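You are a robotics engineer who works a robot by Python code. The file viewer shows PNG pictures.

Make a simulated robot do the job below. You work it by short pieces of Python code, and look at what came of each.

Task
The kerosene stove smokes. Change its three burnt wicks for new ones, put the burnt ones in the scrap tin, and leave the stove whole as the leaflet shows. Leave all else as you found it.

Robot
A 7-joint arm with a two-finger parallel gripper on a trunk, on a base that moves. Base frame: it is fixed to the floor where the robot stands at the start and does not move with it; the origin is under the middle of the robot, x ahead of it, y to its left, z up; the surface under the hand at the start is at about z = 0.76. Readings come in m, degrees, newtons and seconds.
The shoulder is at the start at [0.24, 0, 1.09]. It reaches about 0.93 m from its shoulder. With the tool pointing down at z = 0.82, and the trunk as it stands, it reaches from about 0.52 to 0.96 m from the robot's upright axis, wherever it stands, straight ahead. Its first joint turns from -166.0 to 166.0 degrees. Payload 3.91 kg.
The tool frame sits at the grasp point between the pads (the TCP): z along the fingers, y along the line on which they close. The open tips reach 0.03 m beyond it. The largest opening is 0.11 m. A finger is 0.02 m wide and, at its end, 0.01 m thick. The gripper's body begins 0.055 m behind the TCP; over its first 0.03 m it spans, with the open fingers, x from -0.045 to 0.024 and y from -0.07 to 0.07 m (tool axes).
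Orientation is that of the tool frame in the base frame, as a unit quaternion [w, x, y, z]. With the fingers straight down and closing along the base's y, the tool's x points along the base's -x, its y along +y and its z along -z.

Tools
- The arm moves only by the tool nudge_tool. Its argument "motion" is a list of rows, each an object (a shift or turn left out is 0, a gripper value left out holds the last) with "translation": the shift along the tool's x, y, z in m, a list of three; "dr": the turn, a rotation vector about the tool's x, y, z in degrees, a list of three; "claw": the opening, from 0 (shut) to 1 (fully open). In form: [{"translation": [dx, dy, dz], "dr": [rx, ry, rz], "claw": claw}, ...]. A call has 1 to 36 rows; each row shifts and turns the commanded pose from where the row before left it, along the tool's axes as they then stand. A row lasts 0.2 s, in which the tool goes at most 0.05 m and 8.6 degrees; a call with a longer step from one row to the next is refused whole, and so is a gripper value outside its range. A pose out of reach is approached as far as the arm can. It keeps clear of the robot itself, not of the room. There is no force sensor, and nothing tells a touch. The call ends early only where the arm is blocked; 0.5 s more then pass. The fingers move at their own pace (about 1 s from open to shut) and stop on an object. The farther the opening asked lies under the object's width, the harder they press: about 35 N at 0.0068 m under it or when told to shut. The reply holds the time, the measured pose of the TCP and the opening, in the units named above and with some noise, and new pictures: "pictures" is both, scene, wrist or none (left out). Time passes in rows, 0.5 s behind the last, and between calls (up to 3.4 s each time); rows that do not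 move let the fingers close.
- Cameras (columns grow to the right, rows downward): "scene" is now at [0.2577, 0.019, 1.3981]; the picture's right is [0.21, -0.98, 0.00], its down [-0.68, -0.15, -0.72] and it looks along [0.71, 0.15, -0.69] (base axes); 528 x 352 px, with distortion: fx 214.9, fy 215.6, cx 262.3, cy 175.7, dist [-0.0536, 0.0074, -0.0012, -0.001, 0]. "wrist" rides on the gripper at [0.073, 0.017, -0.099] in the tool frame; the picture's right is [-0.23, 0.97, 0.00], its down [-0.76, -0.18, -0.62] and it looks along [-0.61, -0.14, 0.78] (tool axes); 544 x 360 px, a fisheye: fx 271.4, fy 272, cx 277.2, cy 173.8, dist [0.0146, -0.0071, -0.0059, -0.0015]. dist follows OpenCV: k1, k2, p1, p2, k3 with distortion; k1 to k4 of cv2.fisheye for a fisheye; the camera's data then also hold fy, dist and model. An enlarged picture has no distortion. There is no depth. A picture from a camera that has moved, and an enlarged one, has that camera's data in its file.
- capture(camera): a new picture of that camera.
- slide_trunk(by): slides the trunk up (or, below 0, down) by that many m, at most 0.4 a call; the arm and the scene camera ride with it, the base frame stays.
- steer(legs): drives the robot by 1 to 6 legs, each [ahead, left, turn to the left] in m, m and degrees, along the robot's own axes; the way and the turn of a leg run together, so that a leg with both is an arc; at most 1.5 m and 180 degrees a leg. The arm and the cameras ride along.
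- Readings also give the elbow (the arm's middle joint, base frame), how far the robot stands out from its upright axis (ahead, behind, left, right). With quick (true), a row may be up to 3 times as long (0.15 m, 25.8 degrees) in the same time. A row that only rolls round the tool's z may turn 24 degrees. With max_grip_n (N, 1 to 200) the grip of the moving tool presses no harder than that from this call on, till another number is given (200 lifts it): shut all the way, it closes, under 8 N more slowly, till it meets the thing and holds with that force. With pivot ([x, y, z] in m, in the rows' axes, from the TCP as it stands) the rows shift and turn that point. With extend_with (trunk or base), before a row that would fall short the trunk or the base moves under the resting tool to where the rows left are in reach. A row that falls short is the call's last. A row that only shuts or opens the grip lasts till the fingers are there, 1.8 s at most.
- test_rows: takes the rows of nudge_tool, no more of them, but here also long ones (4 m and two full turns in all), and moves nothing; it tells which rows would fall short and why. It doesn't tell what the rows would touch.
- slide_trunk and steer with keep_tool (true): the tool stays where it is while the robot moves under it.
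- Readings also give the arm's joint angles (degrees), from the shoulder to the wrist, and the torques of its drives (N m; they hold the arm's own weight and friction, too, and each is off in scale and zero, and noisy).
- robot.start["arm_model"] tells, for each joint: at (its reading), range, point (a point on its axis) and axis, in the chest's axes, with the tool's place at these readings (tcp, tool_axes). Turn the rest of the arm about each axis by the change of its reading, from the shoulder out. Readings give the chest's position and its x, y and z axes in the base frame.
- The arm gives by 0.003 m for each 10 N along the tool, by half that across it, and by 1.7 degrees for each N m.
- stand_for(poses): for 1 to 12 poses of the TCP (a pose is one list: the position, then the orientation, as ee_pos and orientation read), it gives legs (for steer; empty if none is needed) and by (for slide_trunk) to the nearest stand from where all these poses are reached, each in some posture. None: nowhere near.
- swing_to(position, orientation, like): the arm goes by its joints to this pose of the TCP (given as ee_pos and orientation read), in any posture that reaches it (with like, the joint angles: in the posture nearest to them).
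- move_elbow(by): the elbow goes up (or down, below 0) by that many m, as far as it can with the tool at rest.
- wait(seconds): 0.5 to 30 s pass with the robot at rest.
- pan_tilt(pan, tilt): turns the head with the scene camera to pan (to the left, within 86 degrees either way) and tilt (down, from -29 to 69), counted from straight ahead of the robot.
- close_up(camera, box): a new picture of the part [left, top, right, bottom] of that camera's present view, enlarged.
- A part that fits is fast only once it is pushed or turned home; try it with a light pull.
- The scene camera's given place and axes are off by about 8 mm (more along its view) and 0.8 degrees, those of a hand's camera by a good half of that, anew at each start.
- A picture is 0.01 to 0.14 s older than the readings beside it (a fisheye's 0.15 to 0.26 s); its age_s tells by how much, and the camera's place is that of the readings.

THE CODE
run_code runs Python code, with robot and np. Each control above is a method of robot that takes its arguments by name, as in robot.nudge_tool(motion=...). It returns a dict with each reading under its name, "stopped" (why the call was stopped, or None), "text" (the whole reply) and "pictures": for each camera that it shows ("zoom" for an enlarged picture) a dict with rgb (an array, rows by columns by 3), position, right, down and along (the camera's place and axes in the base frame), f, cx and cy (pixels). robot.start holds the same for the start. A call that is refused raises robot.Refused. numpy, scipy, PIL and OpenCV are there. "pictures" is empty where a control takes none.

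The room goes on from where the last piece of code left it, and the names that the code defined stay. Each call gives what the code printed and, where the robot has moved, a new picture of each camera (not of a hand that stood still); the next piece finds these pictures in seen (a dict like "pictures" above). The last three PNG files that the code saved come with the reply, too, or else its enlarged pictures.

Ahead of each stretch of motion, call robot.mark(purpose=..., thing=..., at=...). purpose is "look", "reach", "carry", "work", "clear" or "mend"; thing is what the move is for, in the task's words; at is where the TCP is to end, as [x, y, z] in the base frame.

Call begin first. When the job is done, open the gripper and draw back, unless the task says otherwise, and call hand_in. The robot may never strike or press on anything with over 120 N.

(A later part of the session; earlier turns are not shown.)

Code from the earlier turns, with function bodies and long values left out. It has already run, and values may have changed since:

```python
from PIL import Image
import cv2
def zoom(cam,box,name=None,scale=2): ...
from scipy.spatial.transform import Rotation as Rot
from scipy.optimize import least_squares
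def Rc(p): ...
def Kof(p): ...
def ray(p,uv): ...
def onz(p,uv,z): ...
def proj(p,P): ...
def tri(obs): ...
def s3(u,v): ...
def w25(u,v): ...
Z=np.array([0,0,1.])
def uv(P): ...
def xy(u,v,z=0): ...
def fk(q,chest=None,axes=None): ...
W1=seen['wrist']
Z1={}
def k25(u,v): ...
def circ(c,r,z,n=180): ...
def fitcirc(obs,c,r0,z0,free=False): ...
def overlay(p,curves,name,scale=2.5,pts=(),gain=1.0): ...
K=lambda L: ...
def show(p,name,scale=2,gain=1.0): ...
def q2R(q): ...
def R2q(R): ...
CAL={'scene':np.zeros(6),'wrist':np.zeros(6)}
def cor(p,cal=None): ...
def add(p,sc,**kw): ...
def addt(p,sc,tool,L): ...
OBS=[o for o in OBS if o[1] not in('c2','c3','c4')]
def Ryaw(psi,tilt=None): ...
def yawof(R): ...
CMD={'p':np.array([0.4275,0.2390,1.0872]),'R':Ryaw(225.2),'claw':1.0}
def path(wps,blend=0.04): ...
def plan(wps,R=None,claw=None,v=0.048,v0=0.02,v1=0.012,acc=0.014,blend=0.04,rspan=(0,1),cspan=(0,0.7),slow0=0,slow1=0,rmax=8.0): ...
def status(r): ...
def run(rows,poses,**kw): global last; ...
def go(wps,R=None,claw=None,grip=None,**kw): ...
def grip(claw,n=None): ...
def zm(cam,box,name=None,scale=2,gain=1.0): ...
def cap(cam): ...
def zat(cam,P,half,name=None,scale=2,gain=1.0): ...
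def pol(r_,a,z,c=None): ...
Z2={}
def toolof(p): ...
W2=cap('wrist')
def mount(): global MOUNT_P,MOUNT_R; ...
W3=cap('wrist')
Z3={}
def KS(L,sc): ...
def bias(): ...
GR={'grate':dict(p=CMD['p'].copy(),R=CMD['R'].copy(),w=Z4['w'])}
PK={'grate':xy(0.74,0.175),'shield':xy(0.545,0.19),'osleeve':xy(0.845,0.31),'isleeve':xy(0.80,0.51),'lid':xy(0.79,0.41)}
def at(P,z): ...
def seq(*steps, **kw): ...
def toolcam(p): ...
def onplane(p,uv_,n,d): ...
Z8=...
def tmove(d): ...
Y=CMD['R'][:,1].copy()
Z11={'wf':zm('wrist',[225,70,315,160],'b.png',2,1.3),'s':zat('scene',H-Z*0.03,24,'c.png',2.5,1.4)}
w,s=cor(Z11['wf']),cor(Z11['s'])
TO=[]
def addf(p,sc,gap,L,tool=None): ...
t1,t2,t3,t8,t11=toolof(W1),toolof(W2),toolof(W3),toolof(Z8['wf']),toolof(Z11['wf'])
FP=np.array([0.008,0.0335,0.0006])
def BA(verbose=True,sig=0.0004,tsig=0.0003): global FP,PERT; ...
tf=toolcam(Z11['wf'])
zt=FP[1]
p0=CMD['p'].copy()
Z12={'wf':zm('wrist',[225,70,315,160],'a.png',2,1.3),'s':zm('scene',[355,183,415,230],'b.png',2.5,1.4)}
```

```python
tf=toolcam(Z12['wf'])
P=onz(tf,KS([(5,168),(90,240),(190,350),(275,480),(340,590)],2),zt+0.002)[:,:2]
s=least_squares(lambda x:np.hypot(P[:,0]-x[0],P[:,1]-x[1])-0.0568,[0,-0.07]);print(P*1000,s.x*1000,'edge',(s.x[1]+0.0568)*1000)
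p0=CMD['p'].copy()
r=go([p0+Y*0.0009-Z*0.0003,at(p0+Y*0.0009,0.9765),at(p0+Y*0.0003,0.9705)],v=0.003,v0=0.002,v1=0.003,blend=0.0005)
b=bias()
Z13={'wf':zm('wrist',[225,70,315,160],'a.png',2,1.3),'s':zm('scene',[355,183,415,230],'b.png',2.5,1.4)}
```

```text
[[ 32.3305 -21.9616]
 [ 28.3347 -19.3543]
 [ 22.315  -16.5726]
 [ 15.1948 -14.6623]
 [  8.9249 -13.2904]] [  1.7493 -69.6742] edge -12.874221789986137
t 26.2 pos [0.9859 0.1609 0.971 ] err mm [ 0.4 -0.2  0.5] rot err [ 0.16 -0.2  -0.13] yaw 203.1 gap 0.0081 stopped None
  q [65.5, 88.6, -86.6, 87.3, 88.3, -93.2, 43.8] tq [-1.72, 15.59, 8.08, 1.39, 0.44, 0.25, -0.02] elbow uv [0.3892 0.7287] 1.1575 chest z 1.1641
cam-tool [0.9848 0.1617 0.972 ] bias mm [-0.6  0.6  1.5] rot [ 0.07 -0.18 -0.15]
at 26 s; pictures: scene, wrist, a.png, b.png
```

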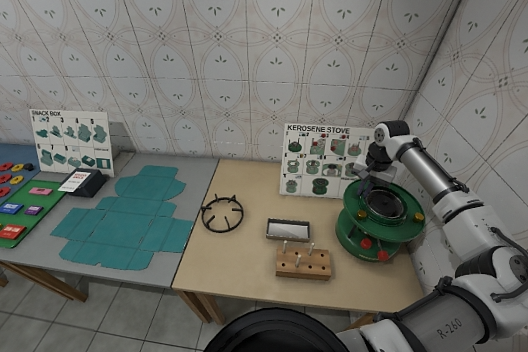

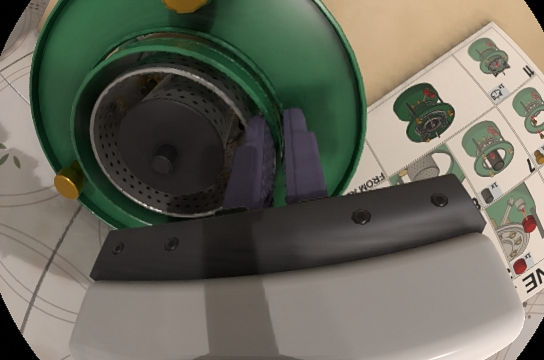

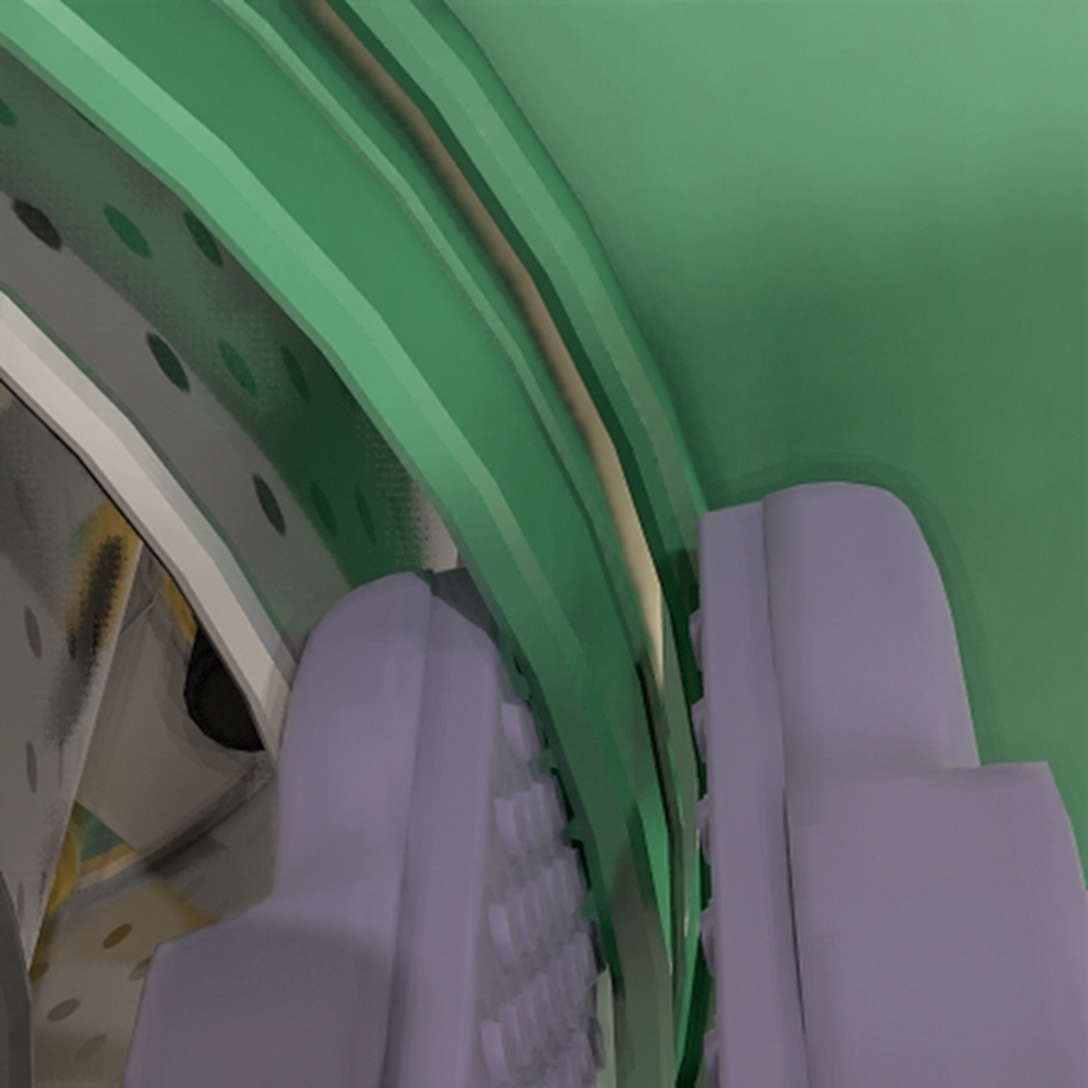

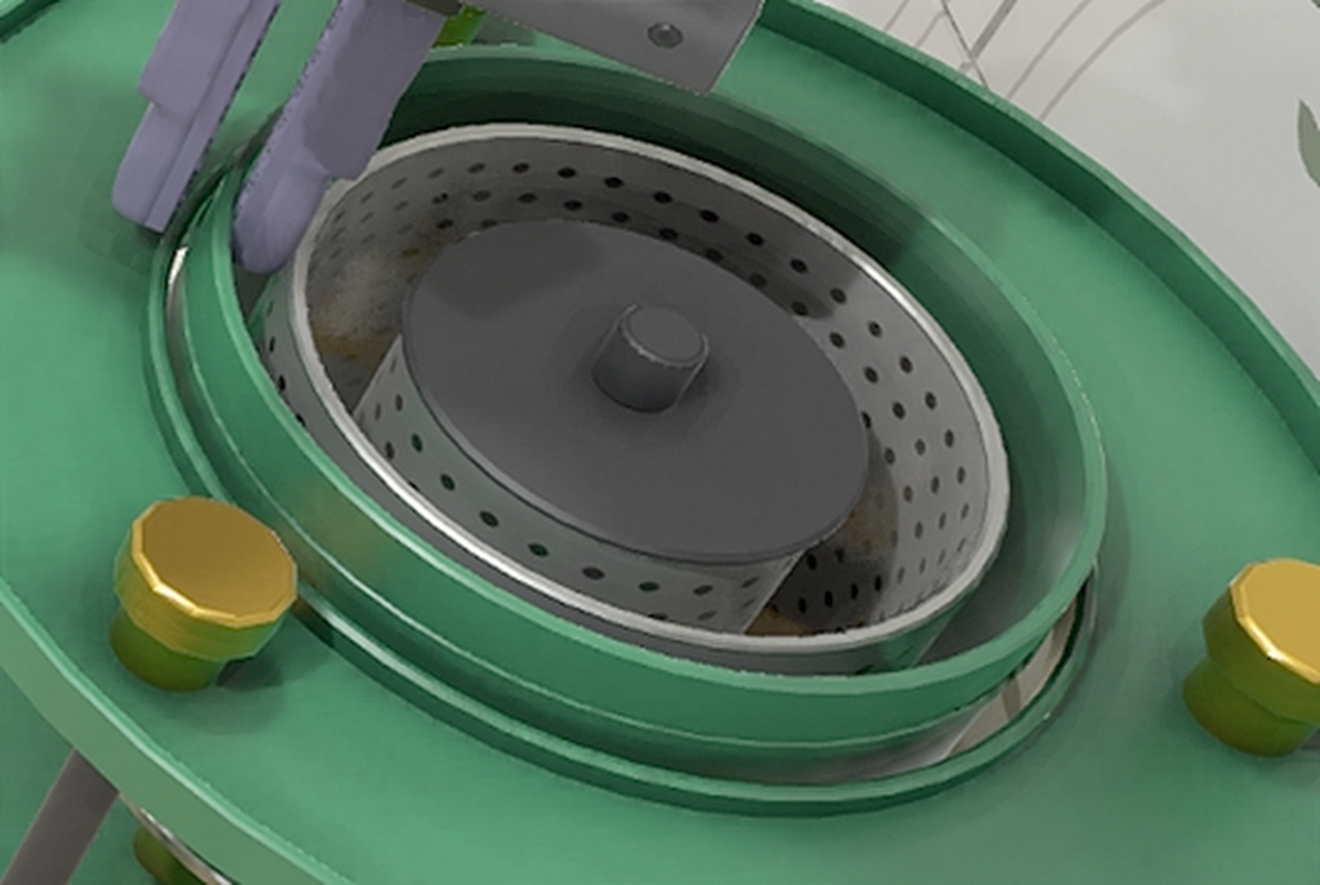

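```python
p0=CMD['p'].copy()
robot.mark(purpose='reach',thing='shield of the stove',at=[float(x) for x in p0-Y*0.0028])
rows,poses=plan([p0-Y*0.0028],v=0.003,v0=0.003,v1=0.003);rows[0]['claw']=0.0
rows+=[{'translation':[0,0,0]}]*2;poses+=[poses[-1]]*2
r=run(rows,poses);b=bias()
GR['shield']=dict(p=CMD['p'].copy(),R=CMD['R'].copy(),w=zm('wrist',[70,20,330,235]),s=zm('scene',[355,183,415,230]))
PS=PK['shield']+pol(0.0685,113.2,0,np.zeros(3))
robot.mark(purpose='carry',thing='shield of the stove',at=[float(x) for x in at(PS,0.875)])
p0=CMD['p'].copy()
r=go([p0+Z*0.008,p0+Z*0.014-Y*0.002,p0+Z*0.03-Y*0.002],v=0.01,v0=0.005,v1=0.008,blend=0.002);b=bias()
Z14={'w':zm('wrist',[70,20,330,235],'a.png',2.4,1.3),'s':zm('scene',[345,165,435,240],'b.png',2.5,1.4)}
```

```text
t 26.8 pos [0.987  0.1594 0.972 ] err mm [0.4 0.9 1.5] rot err [ 0.18 -0.31 -0.13] yaw 203.1 gap 0.0033 stopped None
  q [65.7, 88.5, -86.6, 87.3, 88.1, -93.1, 43.6] tq [-0.39, 15.88, 8.34, 0.78, 0.11, 0.01, -0.06] elbow uv [0.3864 0.7299] 1.1559 chest z 1.1641
cam-tool [0.9861 0.1581 0.9728] bias mm [-0.5 -0.4  2.3] rot [ 0.12 -0.26 -0.15]
t 28.0 pos [0.9877 0.1584 1.0017] err mm [0.4 1.7 1.2] rot err [ 0.27 -0.18 -0.13] yaw 203.1 gap 0.0032 stopped None
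  q [65.7, 90.3, -84.0, 87.1, 89.9, -95.7, 43.4] tq [-0.11, 17.19, 9.16, 0.69, -0.06, -0.23, -0.07] elbow uv [0.3878 0.7304] 1.1716 chest z 1.164
cam-tool [0.9856 0.1582 1.0013] bias mm [-1.7  1.6  0.8] rot [ 0.37 -0.06 -0.08]
at 28 s; pictures: scene, wrist, a.png, b.png
```

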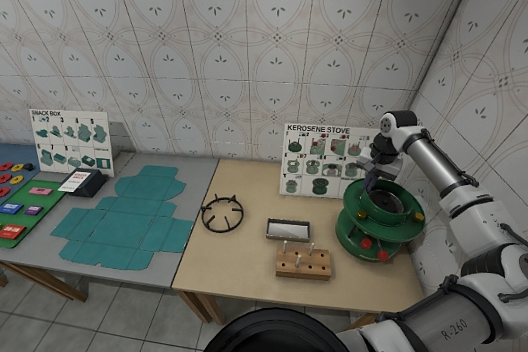

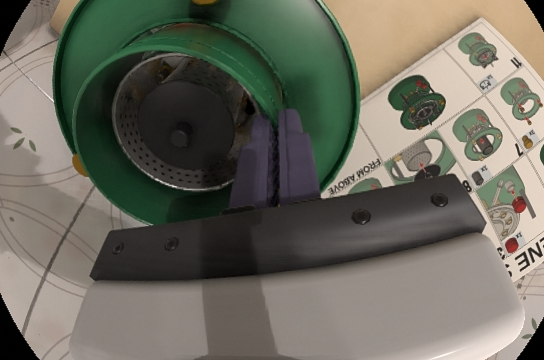

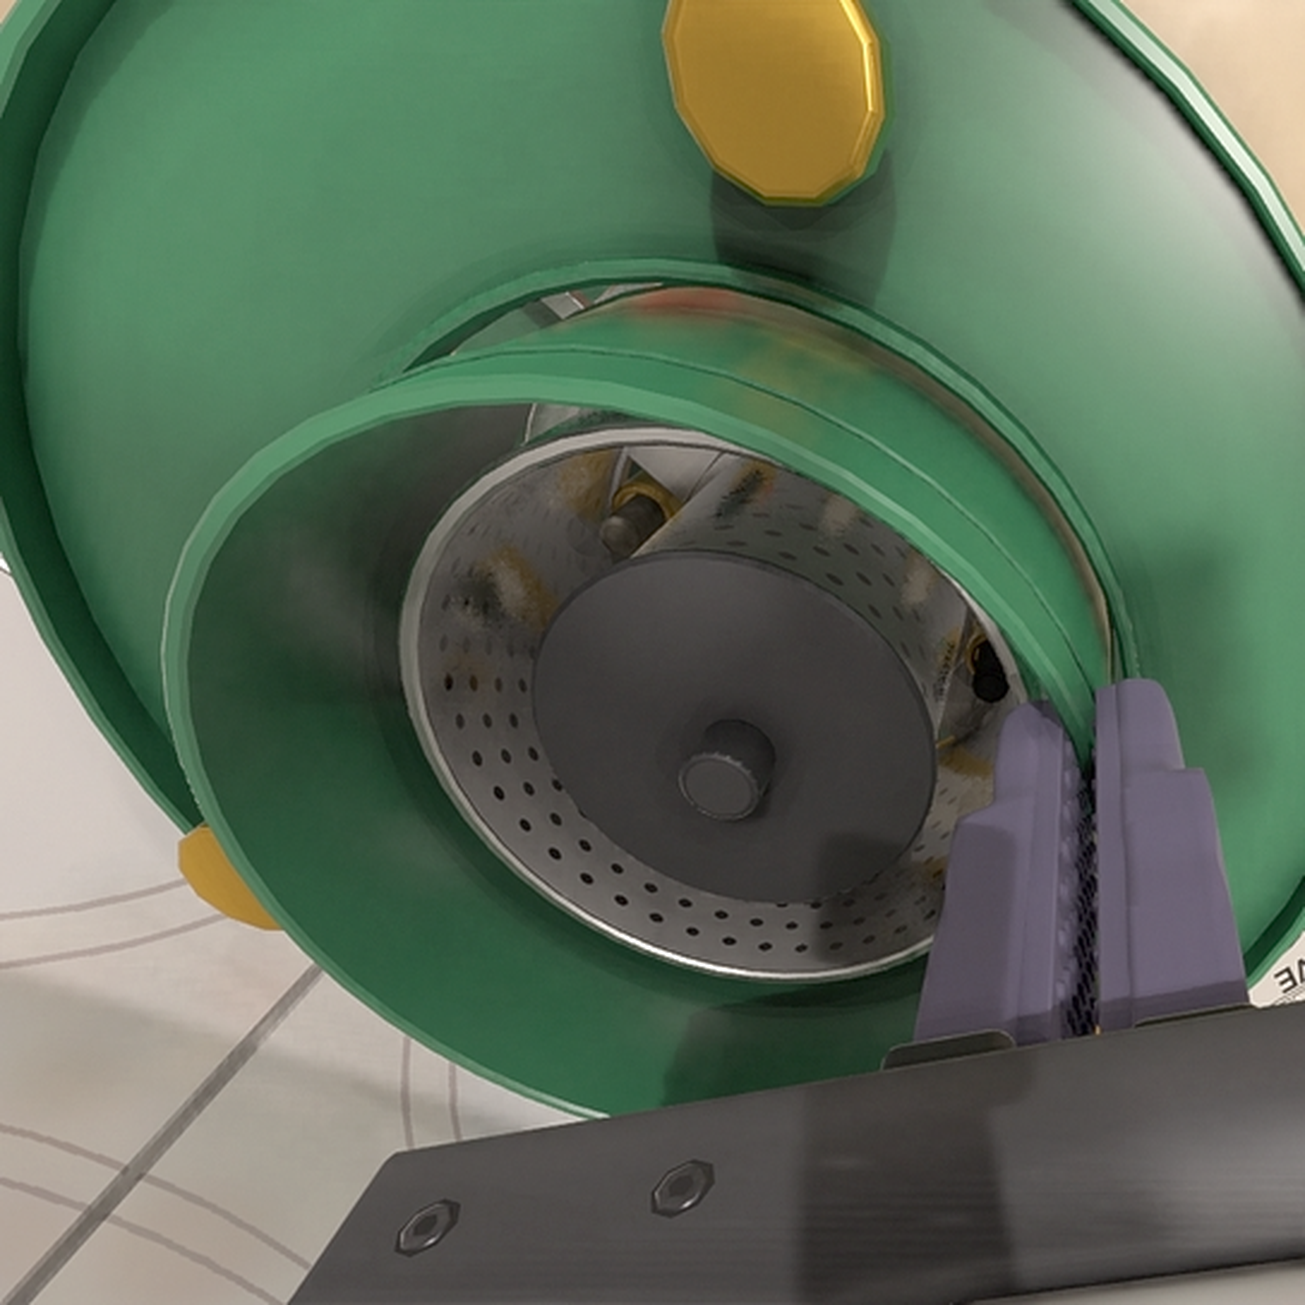

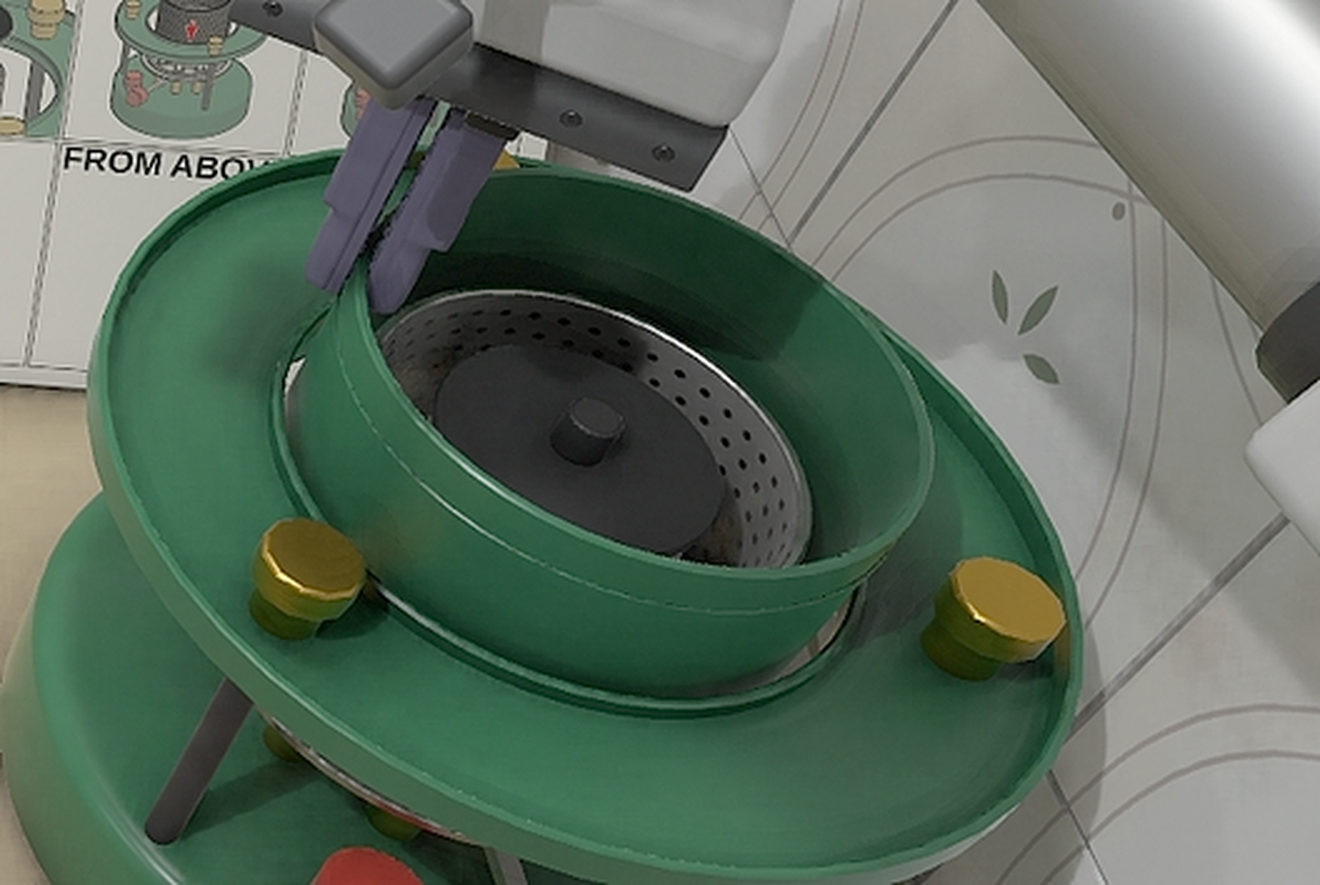

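```python
p0=CMD['p'].copy()
wps=[at(p0,1.105),at(p0+(PS-p0)*0.55,1.085),at(PS,1.03),at(PS,0.886)]
rows,poses=plan(wps,blend=[0.03,0.1,0.06],v0=0.015,slow0=0.03,v1=0.01)
print(len(rows),robot.test_rows(motion=rows)['text'])
r=run(rows,poses);b=bias()
Z15={'w':zm('wrist',[70,20,330,235],'a.png',2.4,1.3),'s':zat('scene',PK['shield']+Z*0.82,45,'b.png',2.5,1.3)}
Z15['st']=zm('scene',[340,175,430,245],'c.png',2.5,1.4)
```

```text
20 every row is in reach
t 32.5 pos [0.4631 0.367  0.8855] err mm [-0.6  0.1 -0.5] rot err [-0.14  0.09 -0.13] yaw 203.1 gap 0.003 stopped None
  q [12.3, 93.8, -104.3, 116.6, 87.1, -75.6, 126.3] tq [-0.58, 13.95, 8.19, 0.08, 0.12, -0.38, -0.09] elbow uv [0.5943 0.4806] 1.1813 chest z 1.1675
cam-tool [0.463  0.3661 0.8872] bias mm [-0.7 -0.8  1.2] rot [-0.14  0.02 -0.07]
at 32 s; pictures: scene, wrist, a.png, b.png, c.png
```

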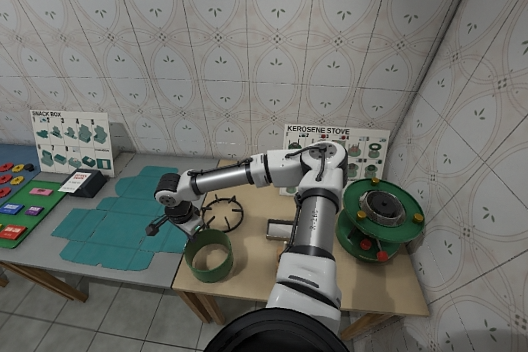

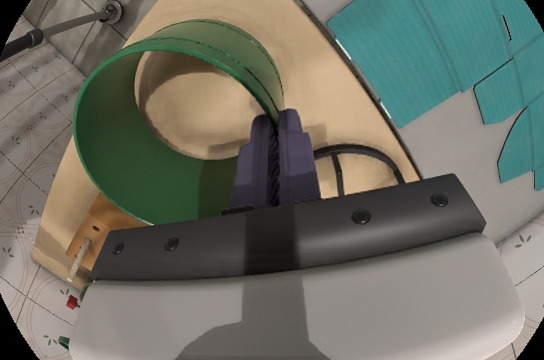

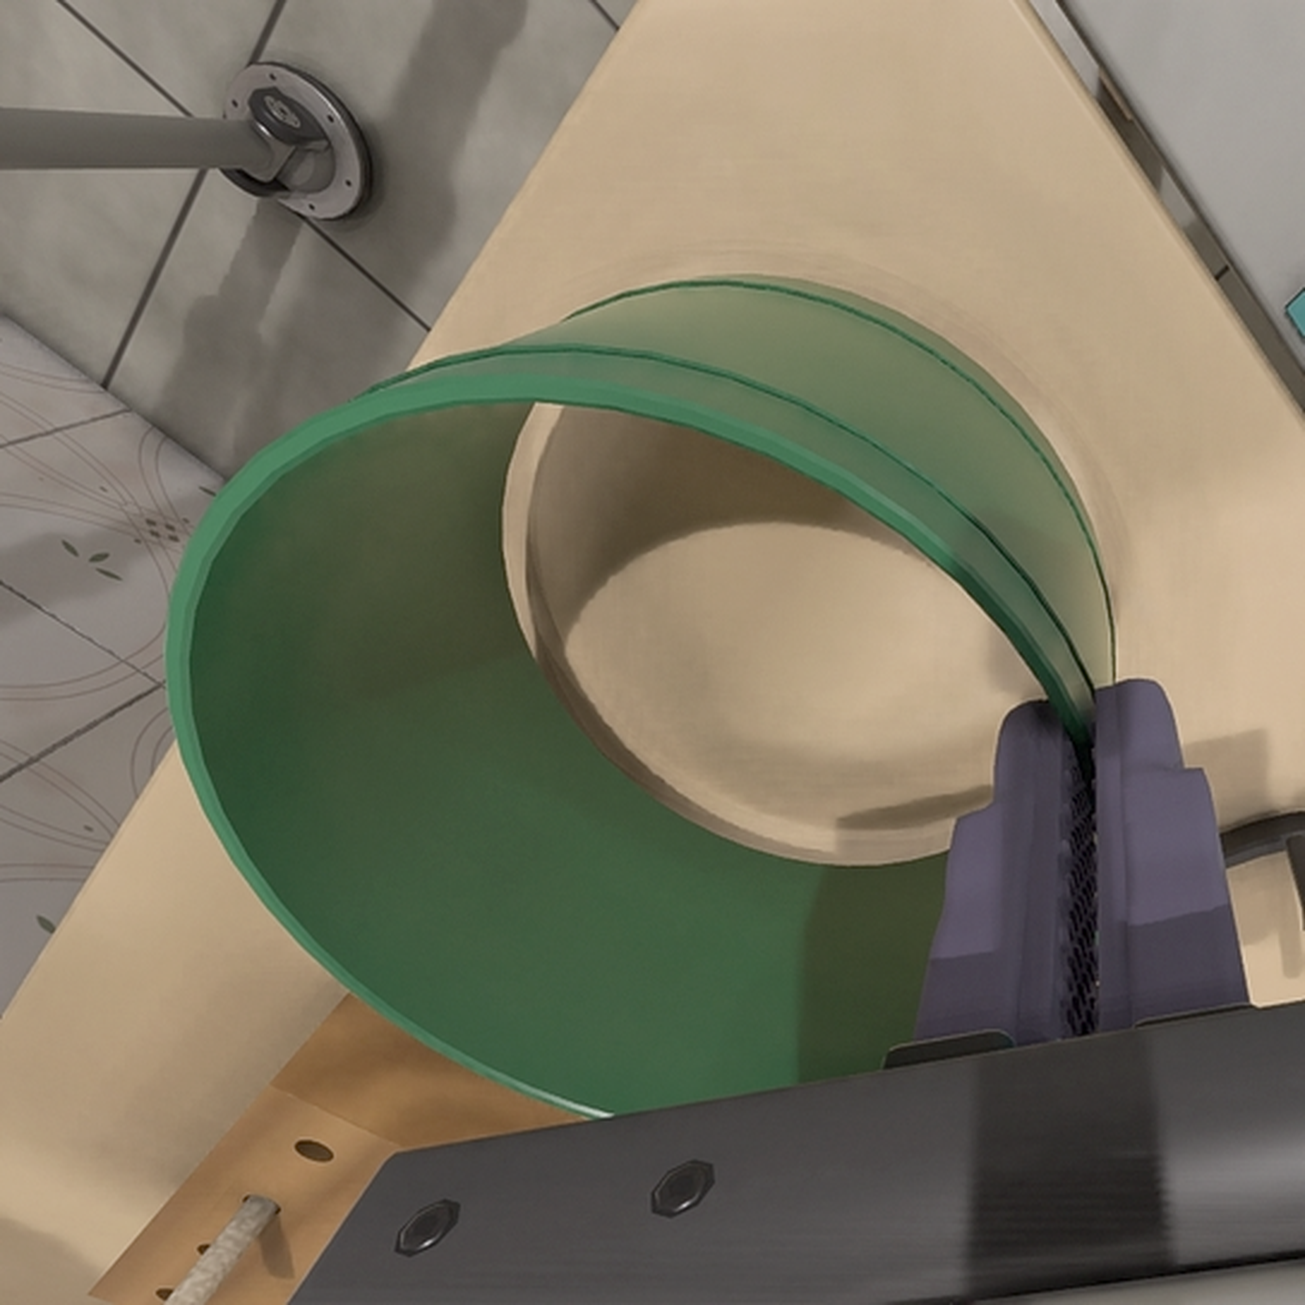

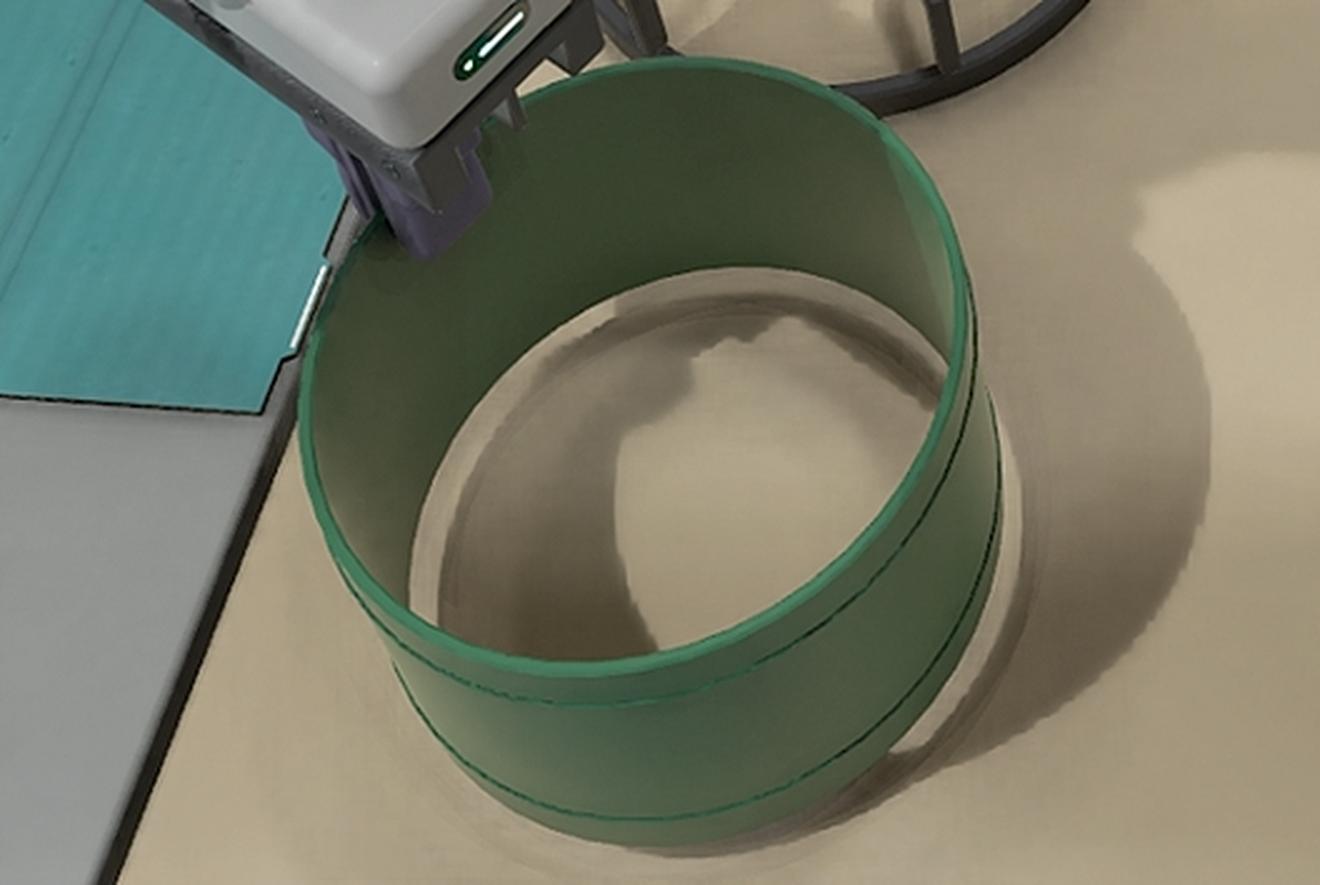

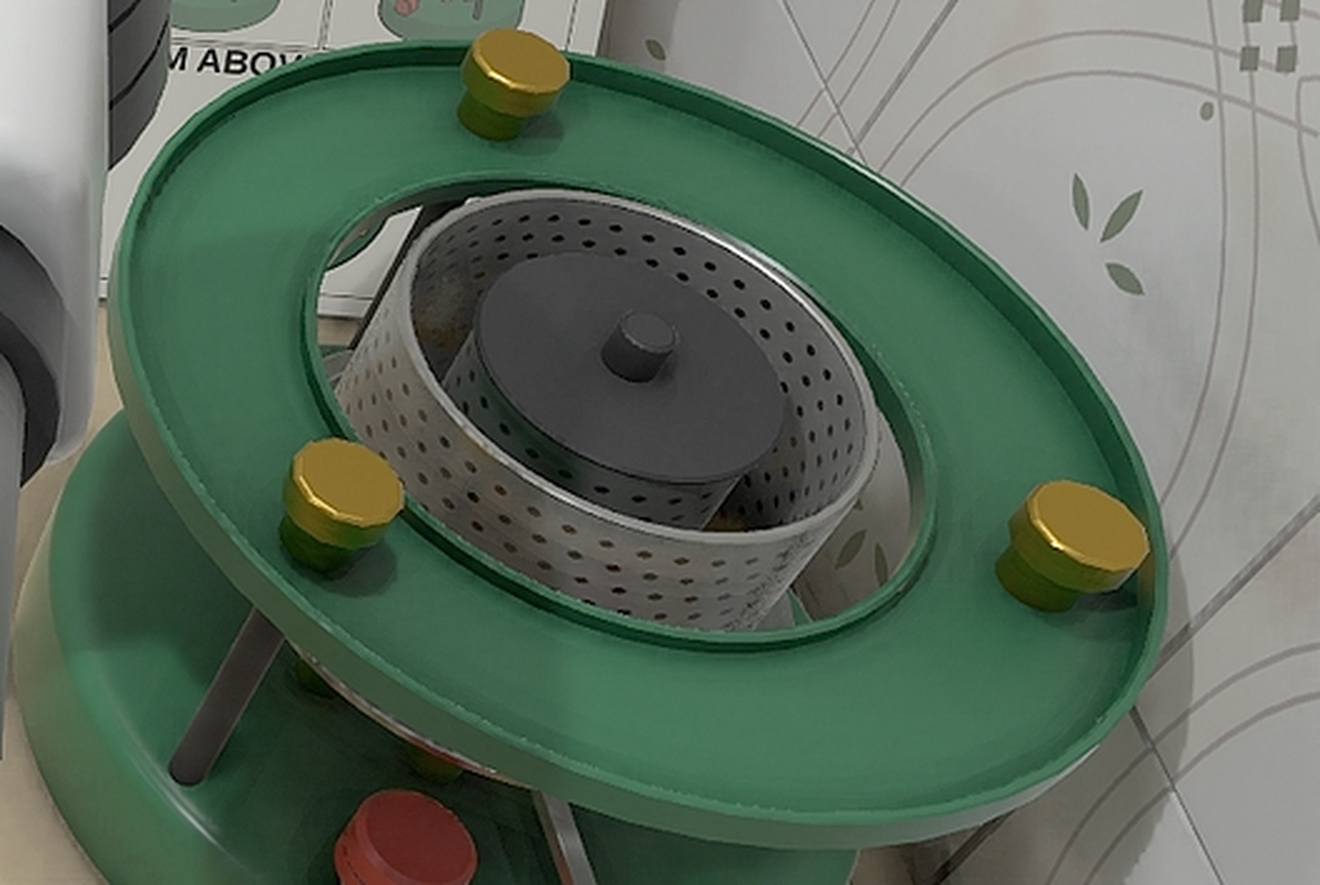

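```python
def fitcyl(obs,x0,rad=None):
    # obs: (pic, pts, r, end 0=top/1=bottom); x: top centre(3), tilt(2), height ; frame with z along the axis sign given by x0[5]
    def res(x):
        n=np.array([x[3],x[4],1.]);n/=np.linalg.norm(n);o=[]
        for p,pts,r_,e in obs:
            c=x[:3]+n*x[5]*e;P=onplane(p,pts,n,c@n);o+=list((np.linalg.norm(P-c,axis=1)-r_)*1000)
        return np.r_[o,x[3]*5,x[4]*5]
    s=least_squares(res,x0);return s.x,np.round(s.fun,1)
tw=toolcam(Z15['w'])
ob=[(tw,KS([(520,402),(380,420),(250,498),(192,620),(200,740),(260,880),(400,1015),(700,422),(880,520),(1000,635)],2.4),0.067,0),
    (tw,KS([(530,410),(503,510),(525,635),(600,750),(720,835),(840,865),(940,854)],2.4),0.067,1),
    (tw,KS([(740,275),(860,293),(960,348),(1040,435)],2.4),0.070,1)]
x,e=fitcyl(ob,[0,-0.068,0.022,0,0,0.094]);print(x*1000,e)
s=cor(Z15['s'])
ob=[(s,K([(600,80),(720,68),(860,115),(945,240),(930,440),(800,585),(600,660),(440,625),(325,500),(315,380)]),0.067,0),(s,K([(410,590),(440,465),(560,325),(740,267),(860,295),(940,355)]),0.067,1),(s,K([(690,847),(560,825),(850,780)]),0.070,1)]
x2,e=fitcyl(ob,np.r_[PK['shield'][:2],0.865,0,0,-0.094]);print(x2,e,'bottom',x2[2]+x2[5])
```

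```text
[  0.0729 -68.6944  23.0944   1.7659  12.8301  93.0445] [-0.3 -0.1  0.1 -0.2 -0.6  0.5  0.1  0.8 -0.  -0.4  0.3  0.2 -0.  -0.2 -0.2 -0.1  0.4 -0.2  0.4  0.3 -0.6  0.   0.1]
[ 0.4901  0.3046  0.8616  0.0165 -0.0041 -0.0927] [-0.5 -0.1  0.7 -0.1  0.8 -0.5  0.1 -0.2  0.8  0.4 -0.2 -0.1  0.3 -0.  -0.7  0.1  0.6 -1.2 -0.2  0.1 -0. ] bottom 0.7689342907935582
at 32 s; pictures: none, as the robot has not moved
```

```python
r=go([at(PS,0.872)],v=0.006,v0=0.006,v1=0.004);b=bias()
GR['shield']['park']=CMD['p'].copy()
wa=zm('wrist',[70,20,330,235])
robot.mark(purpose='clear',thing='shield of the stove',at=[float(x) for x in at(PS,0.92)])
r=grip(0.012/0.11)
wb=zm('wrist',[70,20,330,235],'a.png',2,1.2);GR['shield']['wpark']=wb
def diff(a,b_,name):
    A_=cv2.cvtColor(a['rgb'],cv2.COLOR_RGB2GRAY);B_=cv2.cvtColor(b_['rgb'],cv2.COLOR_RGB2GRAY)
    im=Image.fromarray(np.dstack([A_,B_,B_]));im.resize((im.width*2,im.height*2),Image.LANCZOS).save(name)
diff(wa,wb,'b.png')
```

```text
t 33.4 pos [0.4638 0.3672 0.8732] err mm [0.1 0.3 1.2] rot err [-0.14  0.09 -0.13] yaw 203.1 gap 0.0031 stopped None
  q [12.0, 92.6, -105.6, 116.0, 85.6, -74.9, 126.3] tq [0.1, 13.38, 8.25, 0.68, 0.02, -0.24, -0.12] elbow uv [0.5922 0.4785] 1.1738 chest z 1.1675
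cam-tool [0.462  0.3665 0.8734] bias mm [-1.6 -0.4  1.4] rot [-0.13  0.05 -0.06]
t 34.6 pos [0.4639 0.3671 0.8733] err mm [0.2 0.2 1.3] rot err [-0.14  0.09 -0.13] yaw 203.1 gap 0.0124 stopped None
  q [12.1, 92.6, -105.5, 116.0, 85.6, -74.9, 126.3] tq [-0.5, 13.03, 7.63, 0.63, -0.03, -0.16, -0.07] elbow uv [0.5922 0.4785] 1.1738 chest z 1.1675
at 35 s; pictures: scene, wrist, a.png, b.png
```

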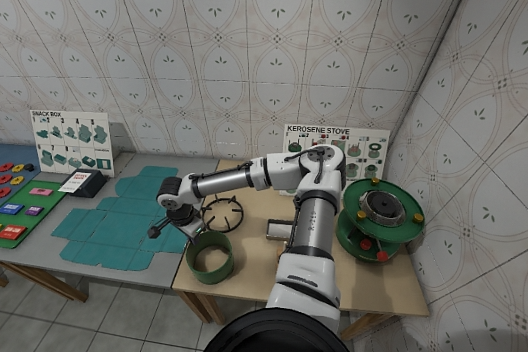

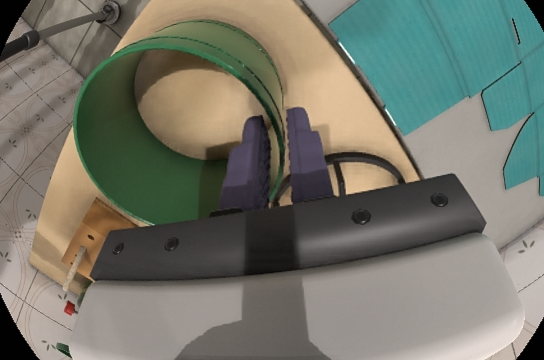

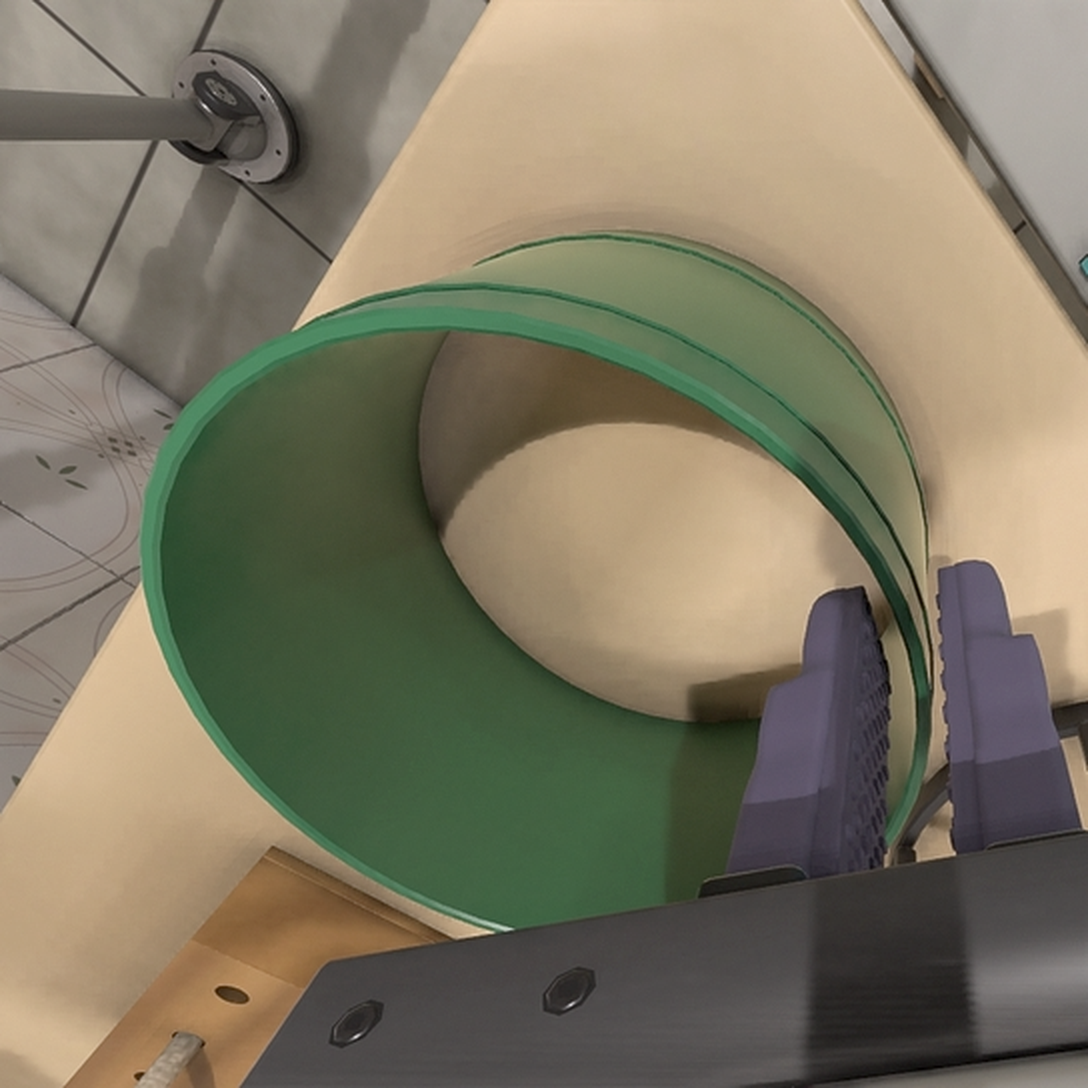

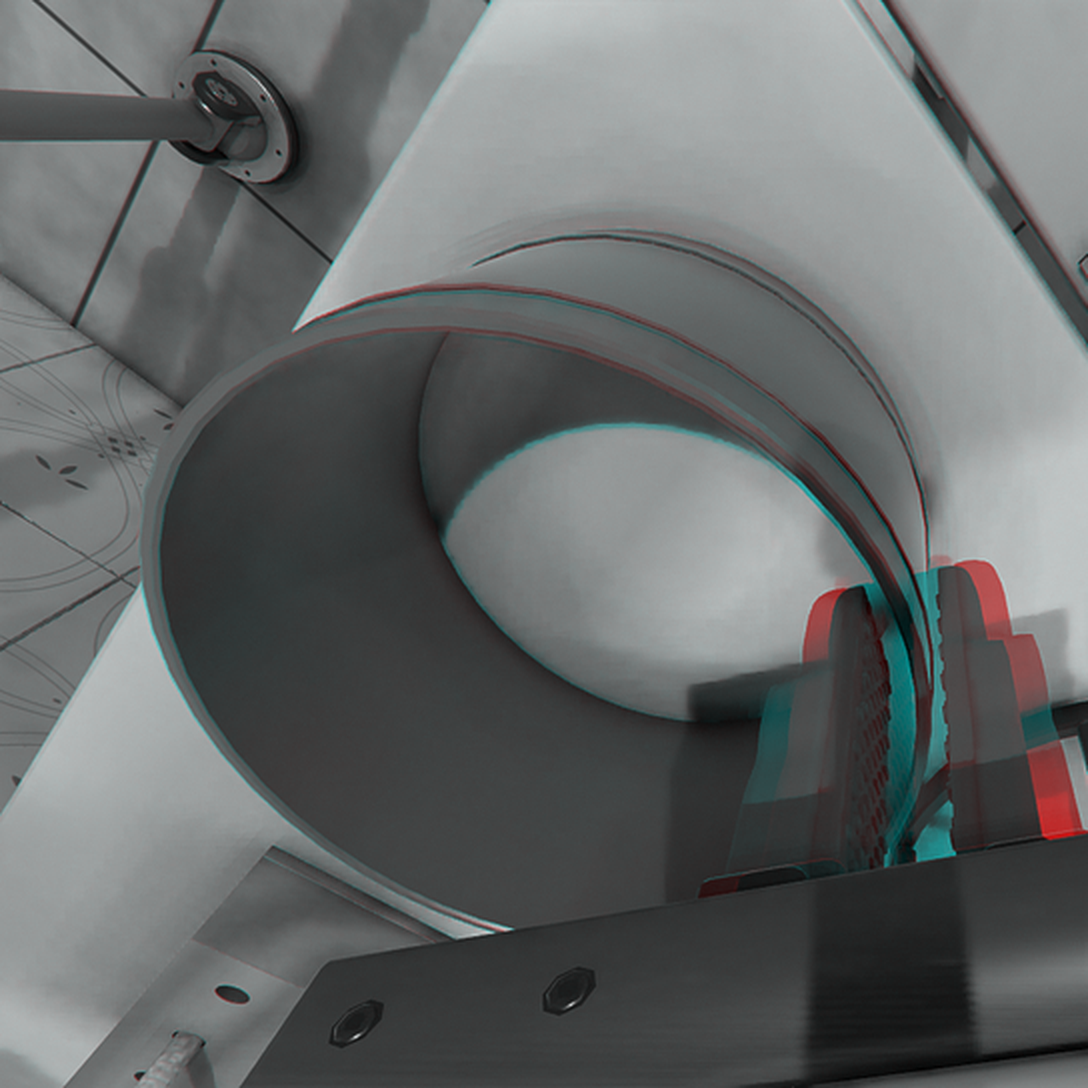

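```python
C=np.array([1.0129,0.0953,0.])
def setclaw(rows,c,i):
    for row in rows: row.pop('claw',None)
    rows[min(i,len(rows)-1)]['claw']=float(c);return rows
p0=CMD['p'].copy()
H=pol(0.055,113.2,0.987)
robot.mark(purpose='reach',thing='outer sleeve of the stove',at=[float(x) for x in at(H,0.9645)])
rows,poses=plan([at(p0,0.935),at(p0+(H-p0)*0.5,1.02),at(H,1.022),H],blend=[0.035,0.1,0.025],v1=0.008,v0=0.015)
r=run(setclaw(rows,0.009/0.11,5),poses);b=bias()
Z16={'w':zm('wrist',[100,20,330,230],'a.png',2.4,1.3),'s':zm('scene',[355,180,415,227],'b.png',2.5,1.4)}
```

```text
t 38.3 pos [0.9908 0.1477 0.9883] err mm [-0.4  1.8  1.3] rot err [0.11 0.02 0.12] yaw 203.3 gap 0.0093 stopped None
  q [66.9, 96.5, -92.0, 87.0, 96.6, -88.3, 41.9] tq [0.08, 16.08, 8.08, -0.59, -0.09, -0.08, -0.02] elbow uv [0.3822 0.7318] 1.1991 chest z 1.1592
cam-tool [0.9907 0.1482 0.989 ] bias mm [-0.6  2.3  2. ] rot [ 0.02 -0.05  0.08]
at 38 s; pictures: scene, wrist, a.png, b.png
```

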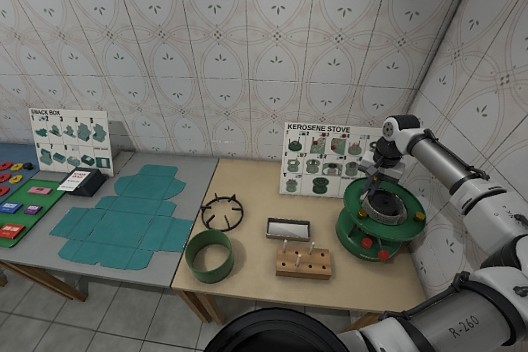

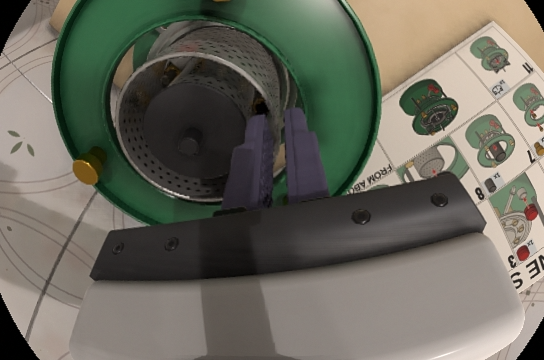

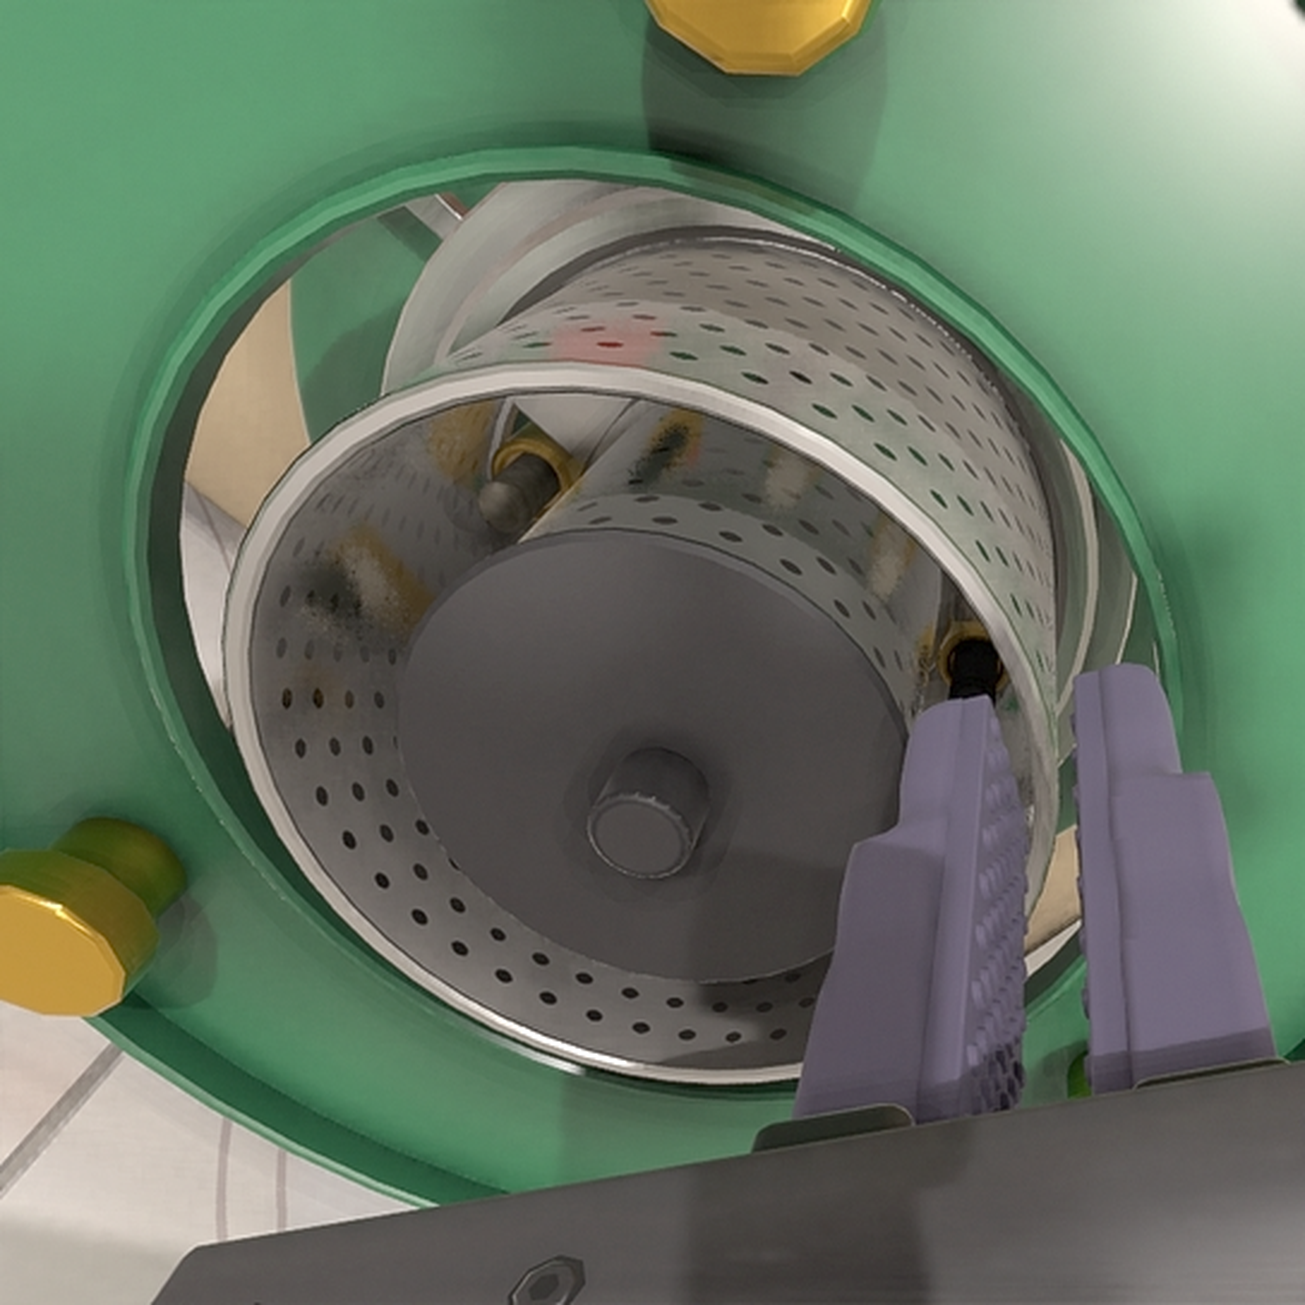

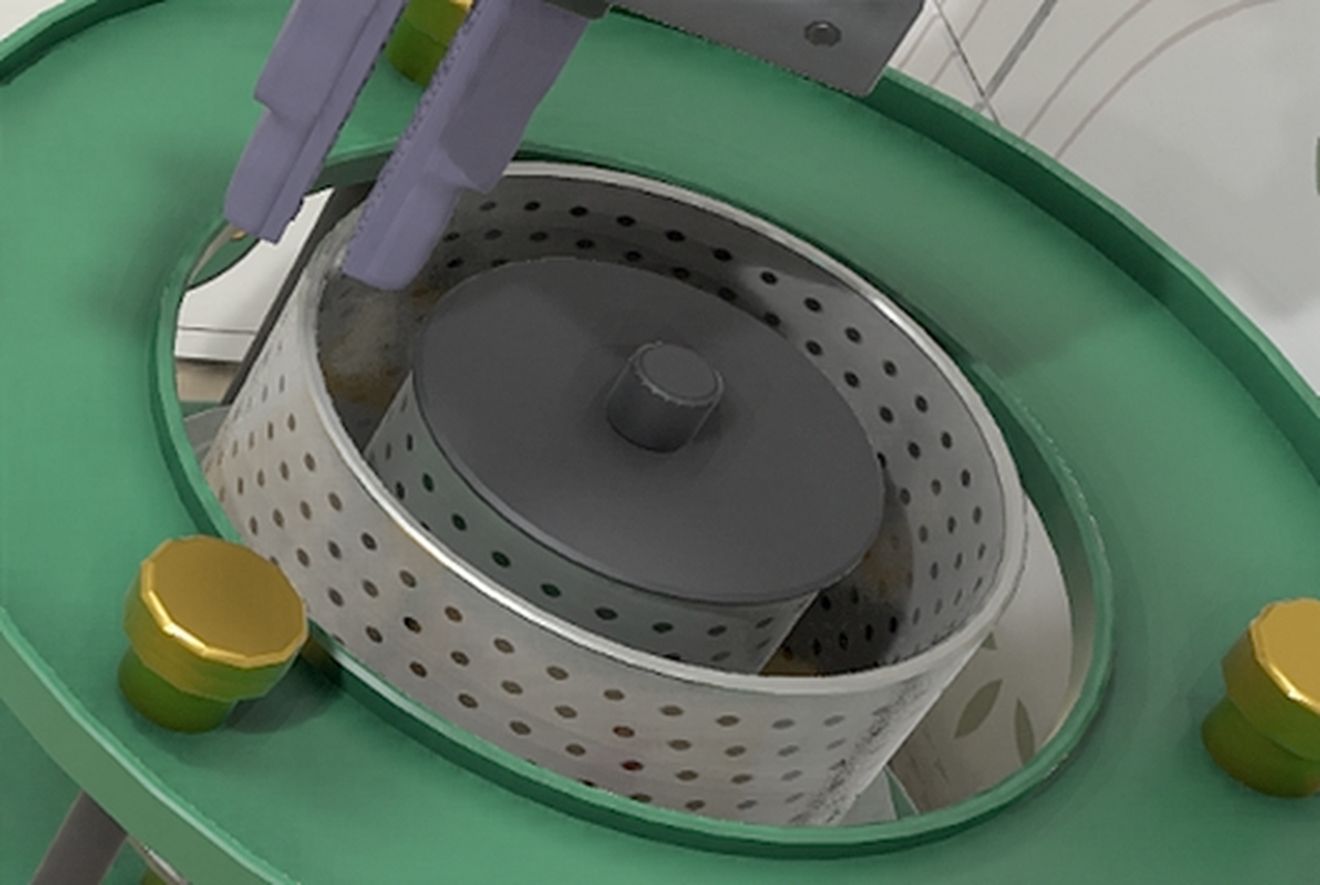

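```python
add(Z16['w'],2.4,knob=(640,836));add(Z16['s'],2.5,knob=(677,373),nA=(222,597))
def fitring(obs,x0,fixz=None):
    def res(x):
        z=x[2] if fixz is None else fixz
        return np.concatenate([np.hypot(*(onz(p,q,z)[:,:2]-x[:2]).T)-r_ for p,q,r_ in obs])*1000
    s=least_squares(res,x0);return s.x,np.round(s.fun,1)
tw=toolcam(Z16['w'])
sin_=KS([(570,392),(420,416),(310,485),(255,600),(262,750),(330,880),(450,995),(600,1056),(740,1070),(720,415),(860,490),(970,610)],2.4)
sout=KS([(570,362),(400,390),(280,470),(227,600),(240,760),(330,905),(600,1072),(740,390),(900,485),(1010,615),(1057,760)],2.4)
x,e=fitring([(tw,sin_,0.0536),(tw,sout,0.0568)],[0,-0.055,0.043]);print(x*1000,e)
print('knob',onz(tw,KS([(640,836)],2.4),x[2]-0.008)*1000)
col=KS([(570,180),(400,202),(260,280),(170,420),(148,580),(720,195),(900,262),(1040,390)],2.4)
for z in (x[2]+0.013,x[2]+0.016,x[2]+0.019):
    P=onz(tw,col,z)[:,:2];s=least_squares(lambda y:np.hypot(*(P-y[:2]).T)-y[2],[0,-.05,.07]);print('collar',z,s.x*1000)
xs=x.copy()
```

```text
[  0.537  -56.4495  42.8783] [-0.2  0.   0.5 -0.1 -0.3 -0.2  0.9 -0.1 -0.5  0.2  0.  -0.6 -0.3 -0.2  0.4 -0.3 -0.1 -0.5  0.5  0.4  0.3  0.2 -0.1]
knob [[ -0.237  -57.3539  34.8783]]
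collar 0.05587830422688681 [ -0.9535 -55.2779  74.0795]
collar 0.058878304226886814 [ -2.3596 -56.6348  75.4838]
collar 0.06187830422688681 [ -3.7657 -57.9917  76.8881]
at 38 s; pictures: none, as the robot has not moved
```

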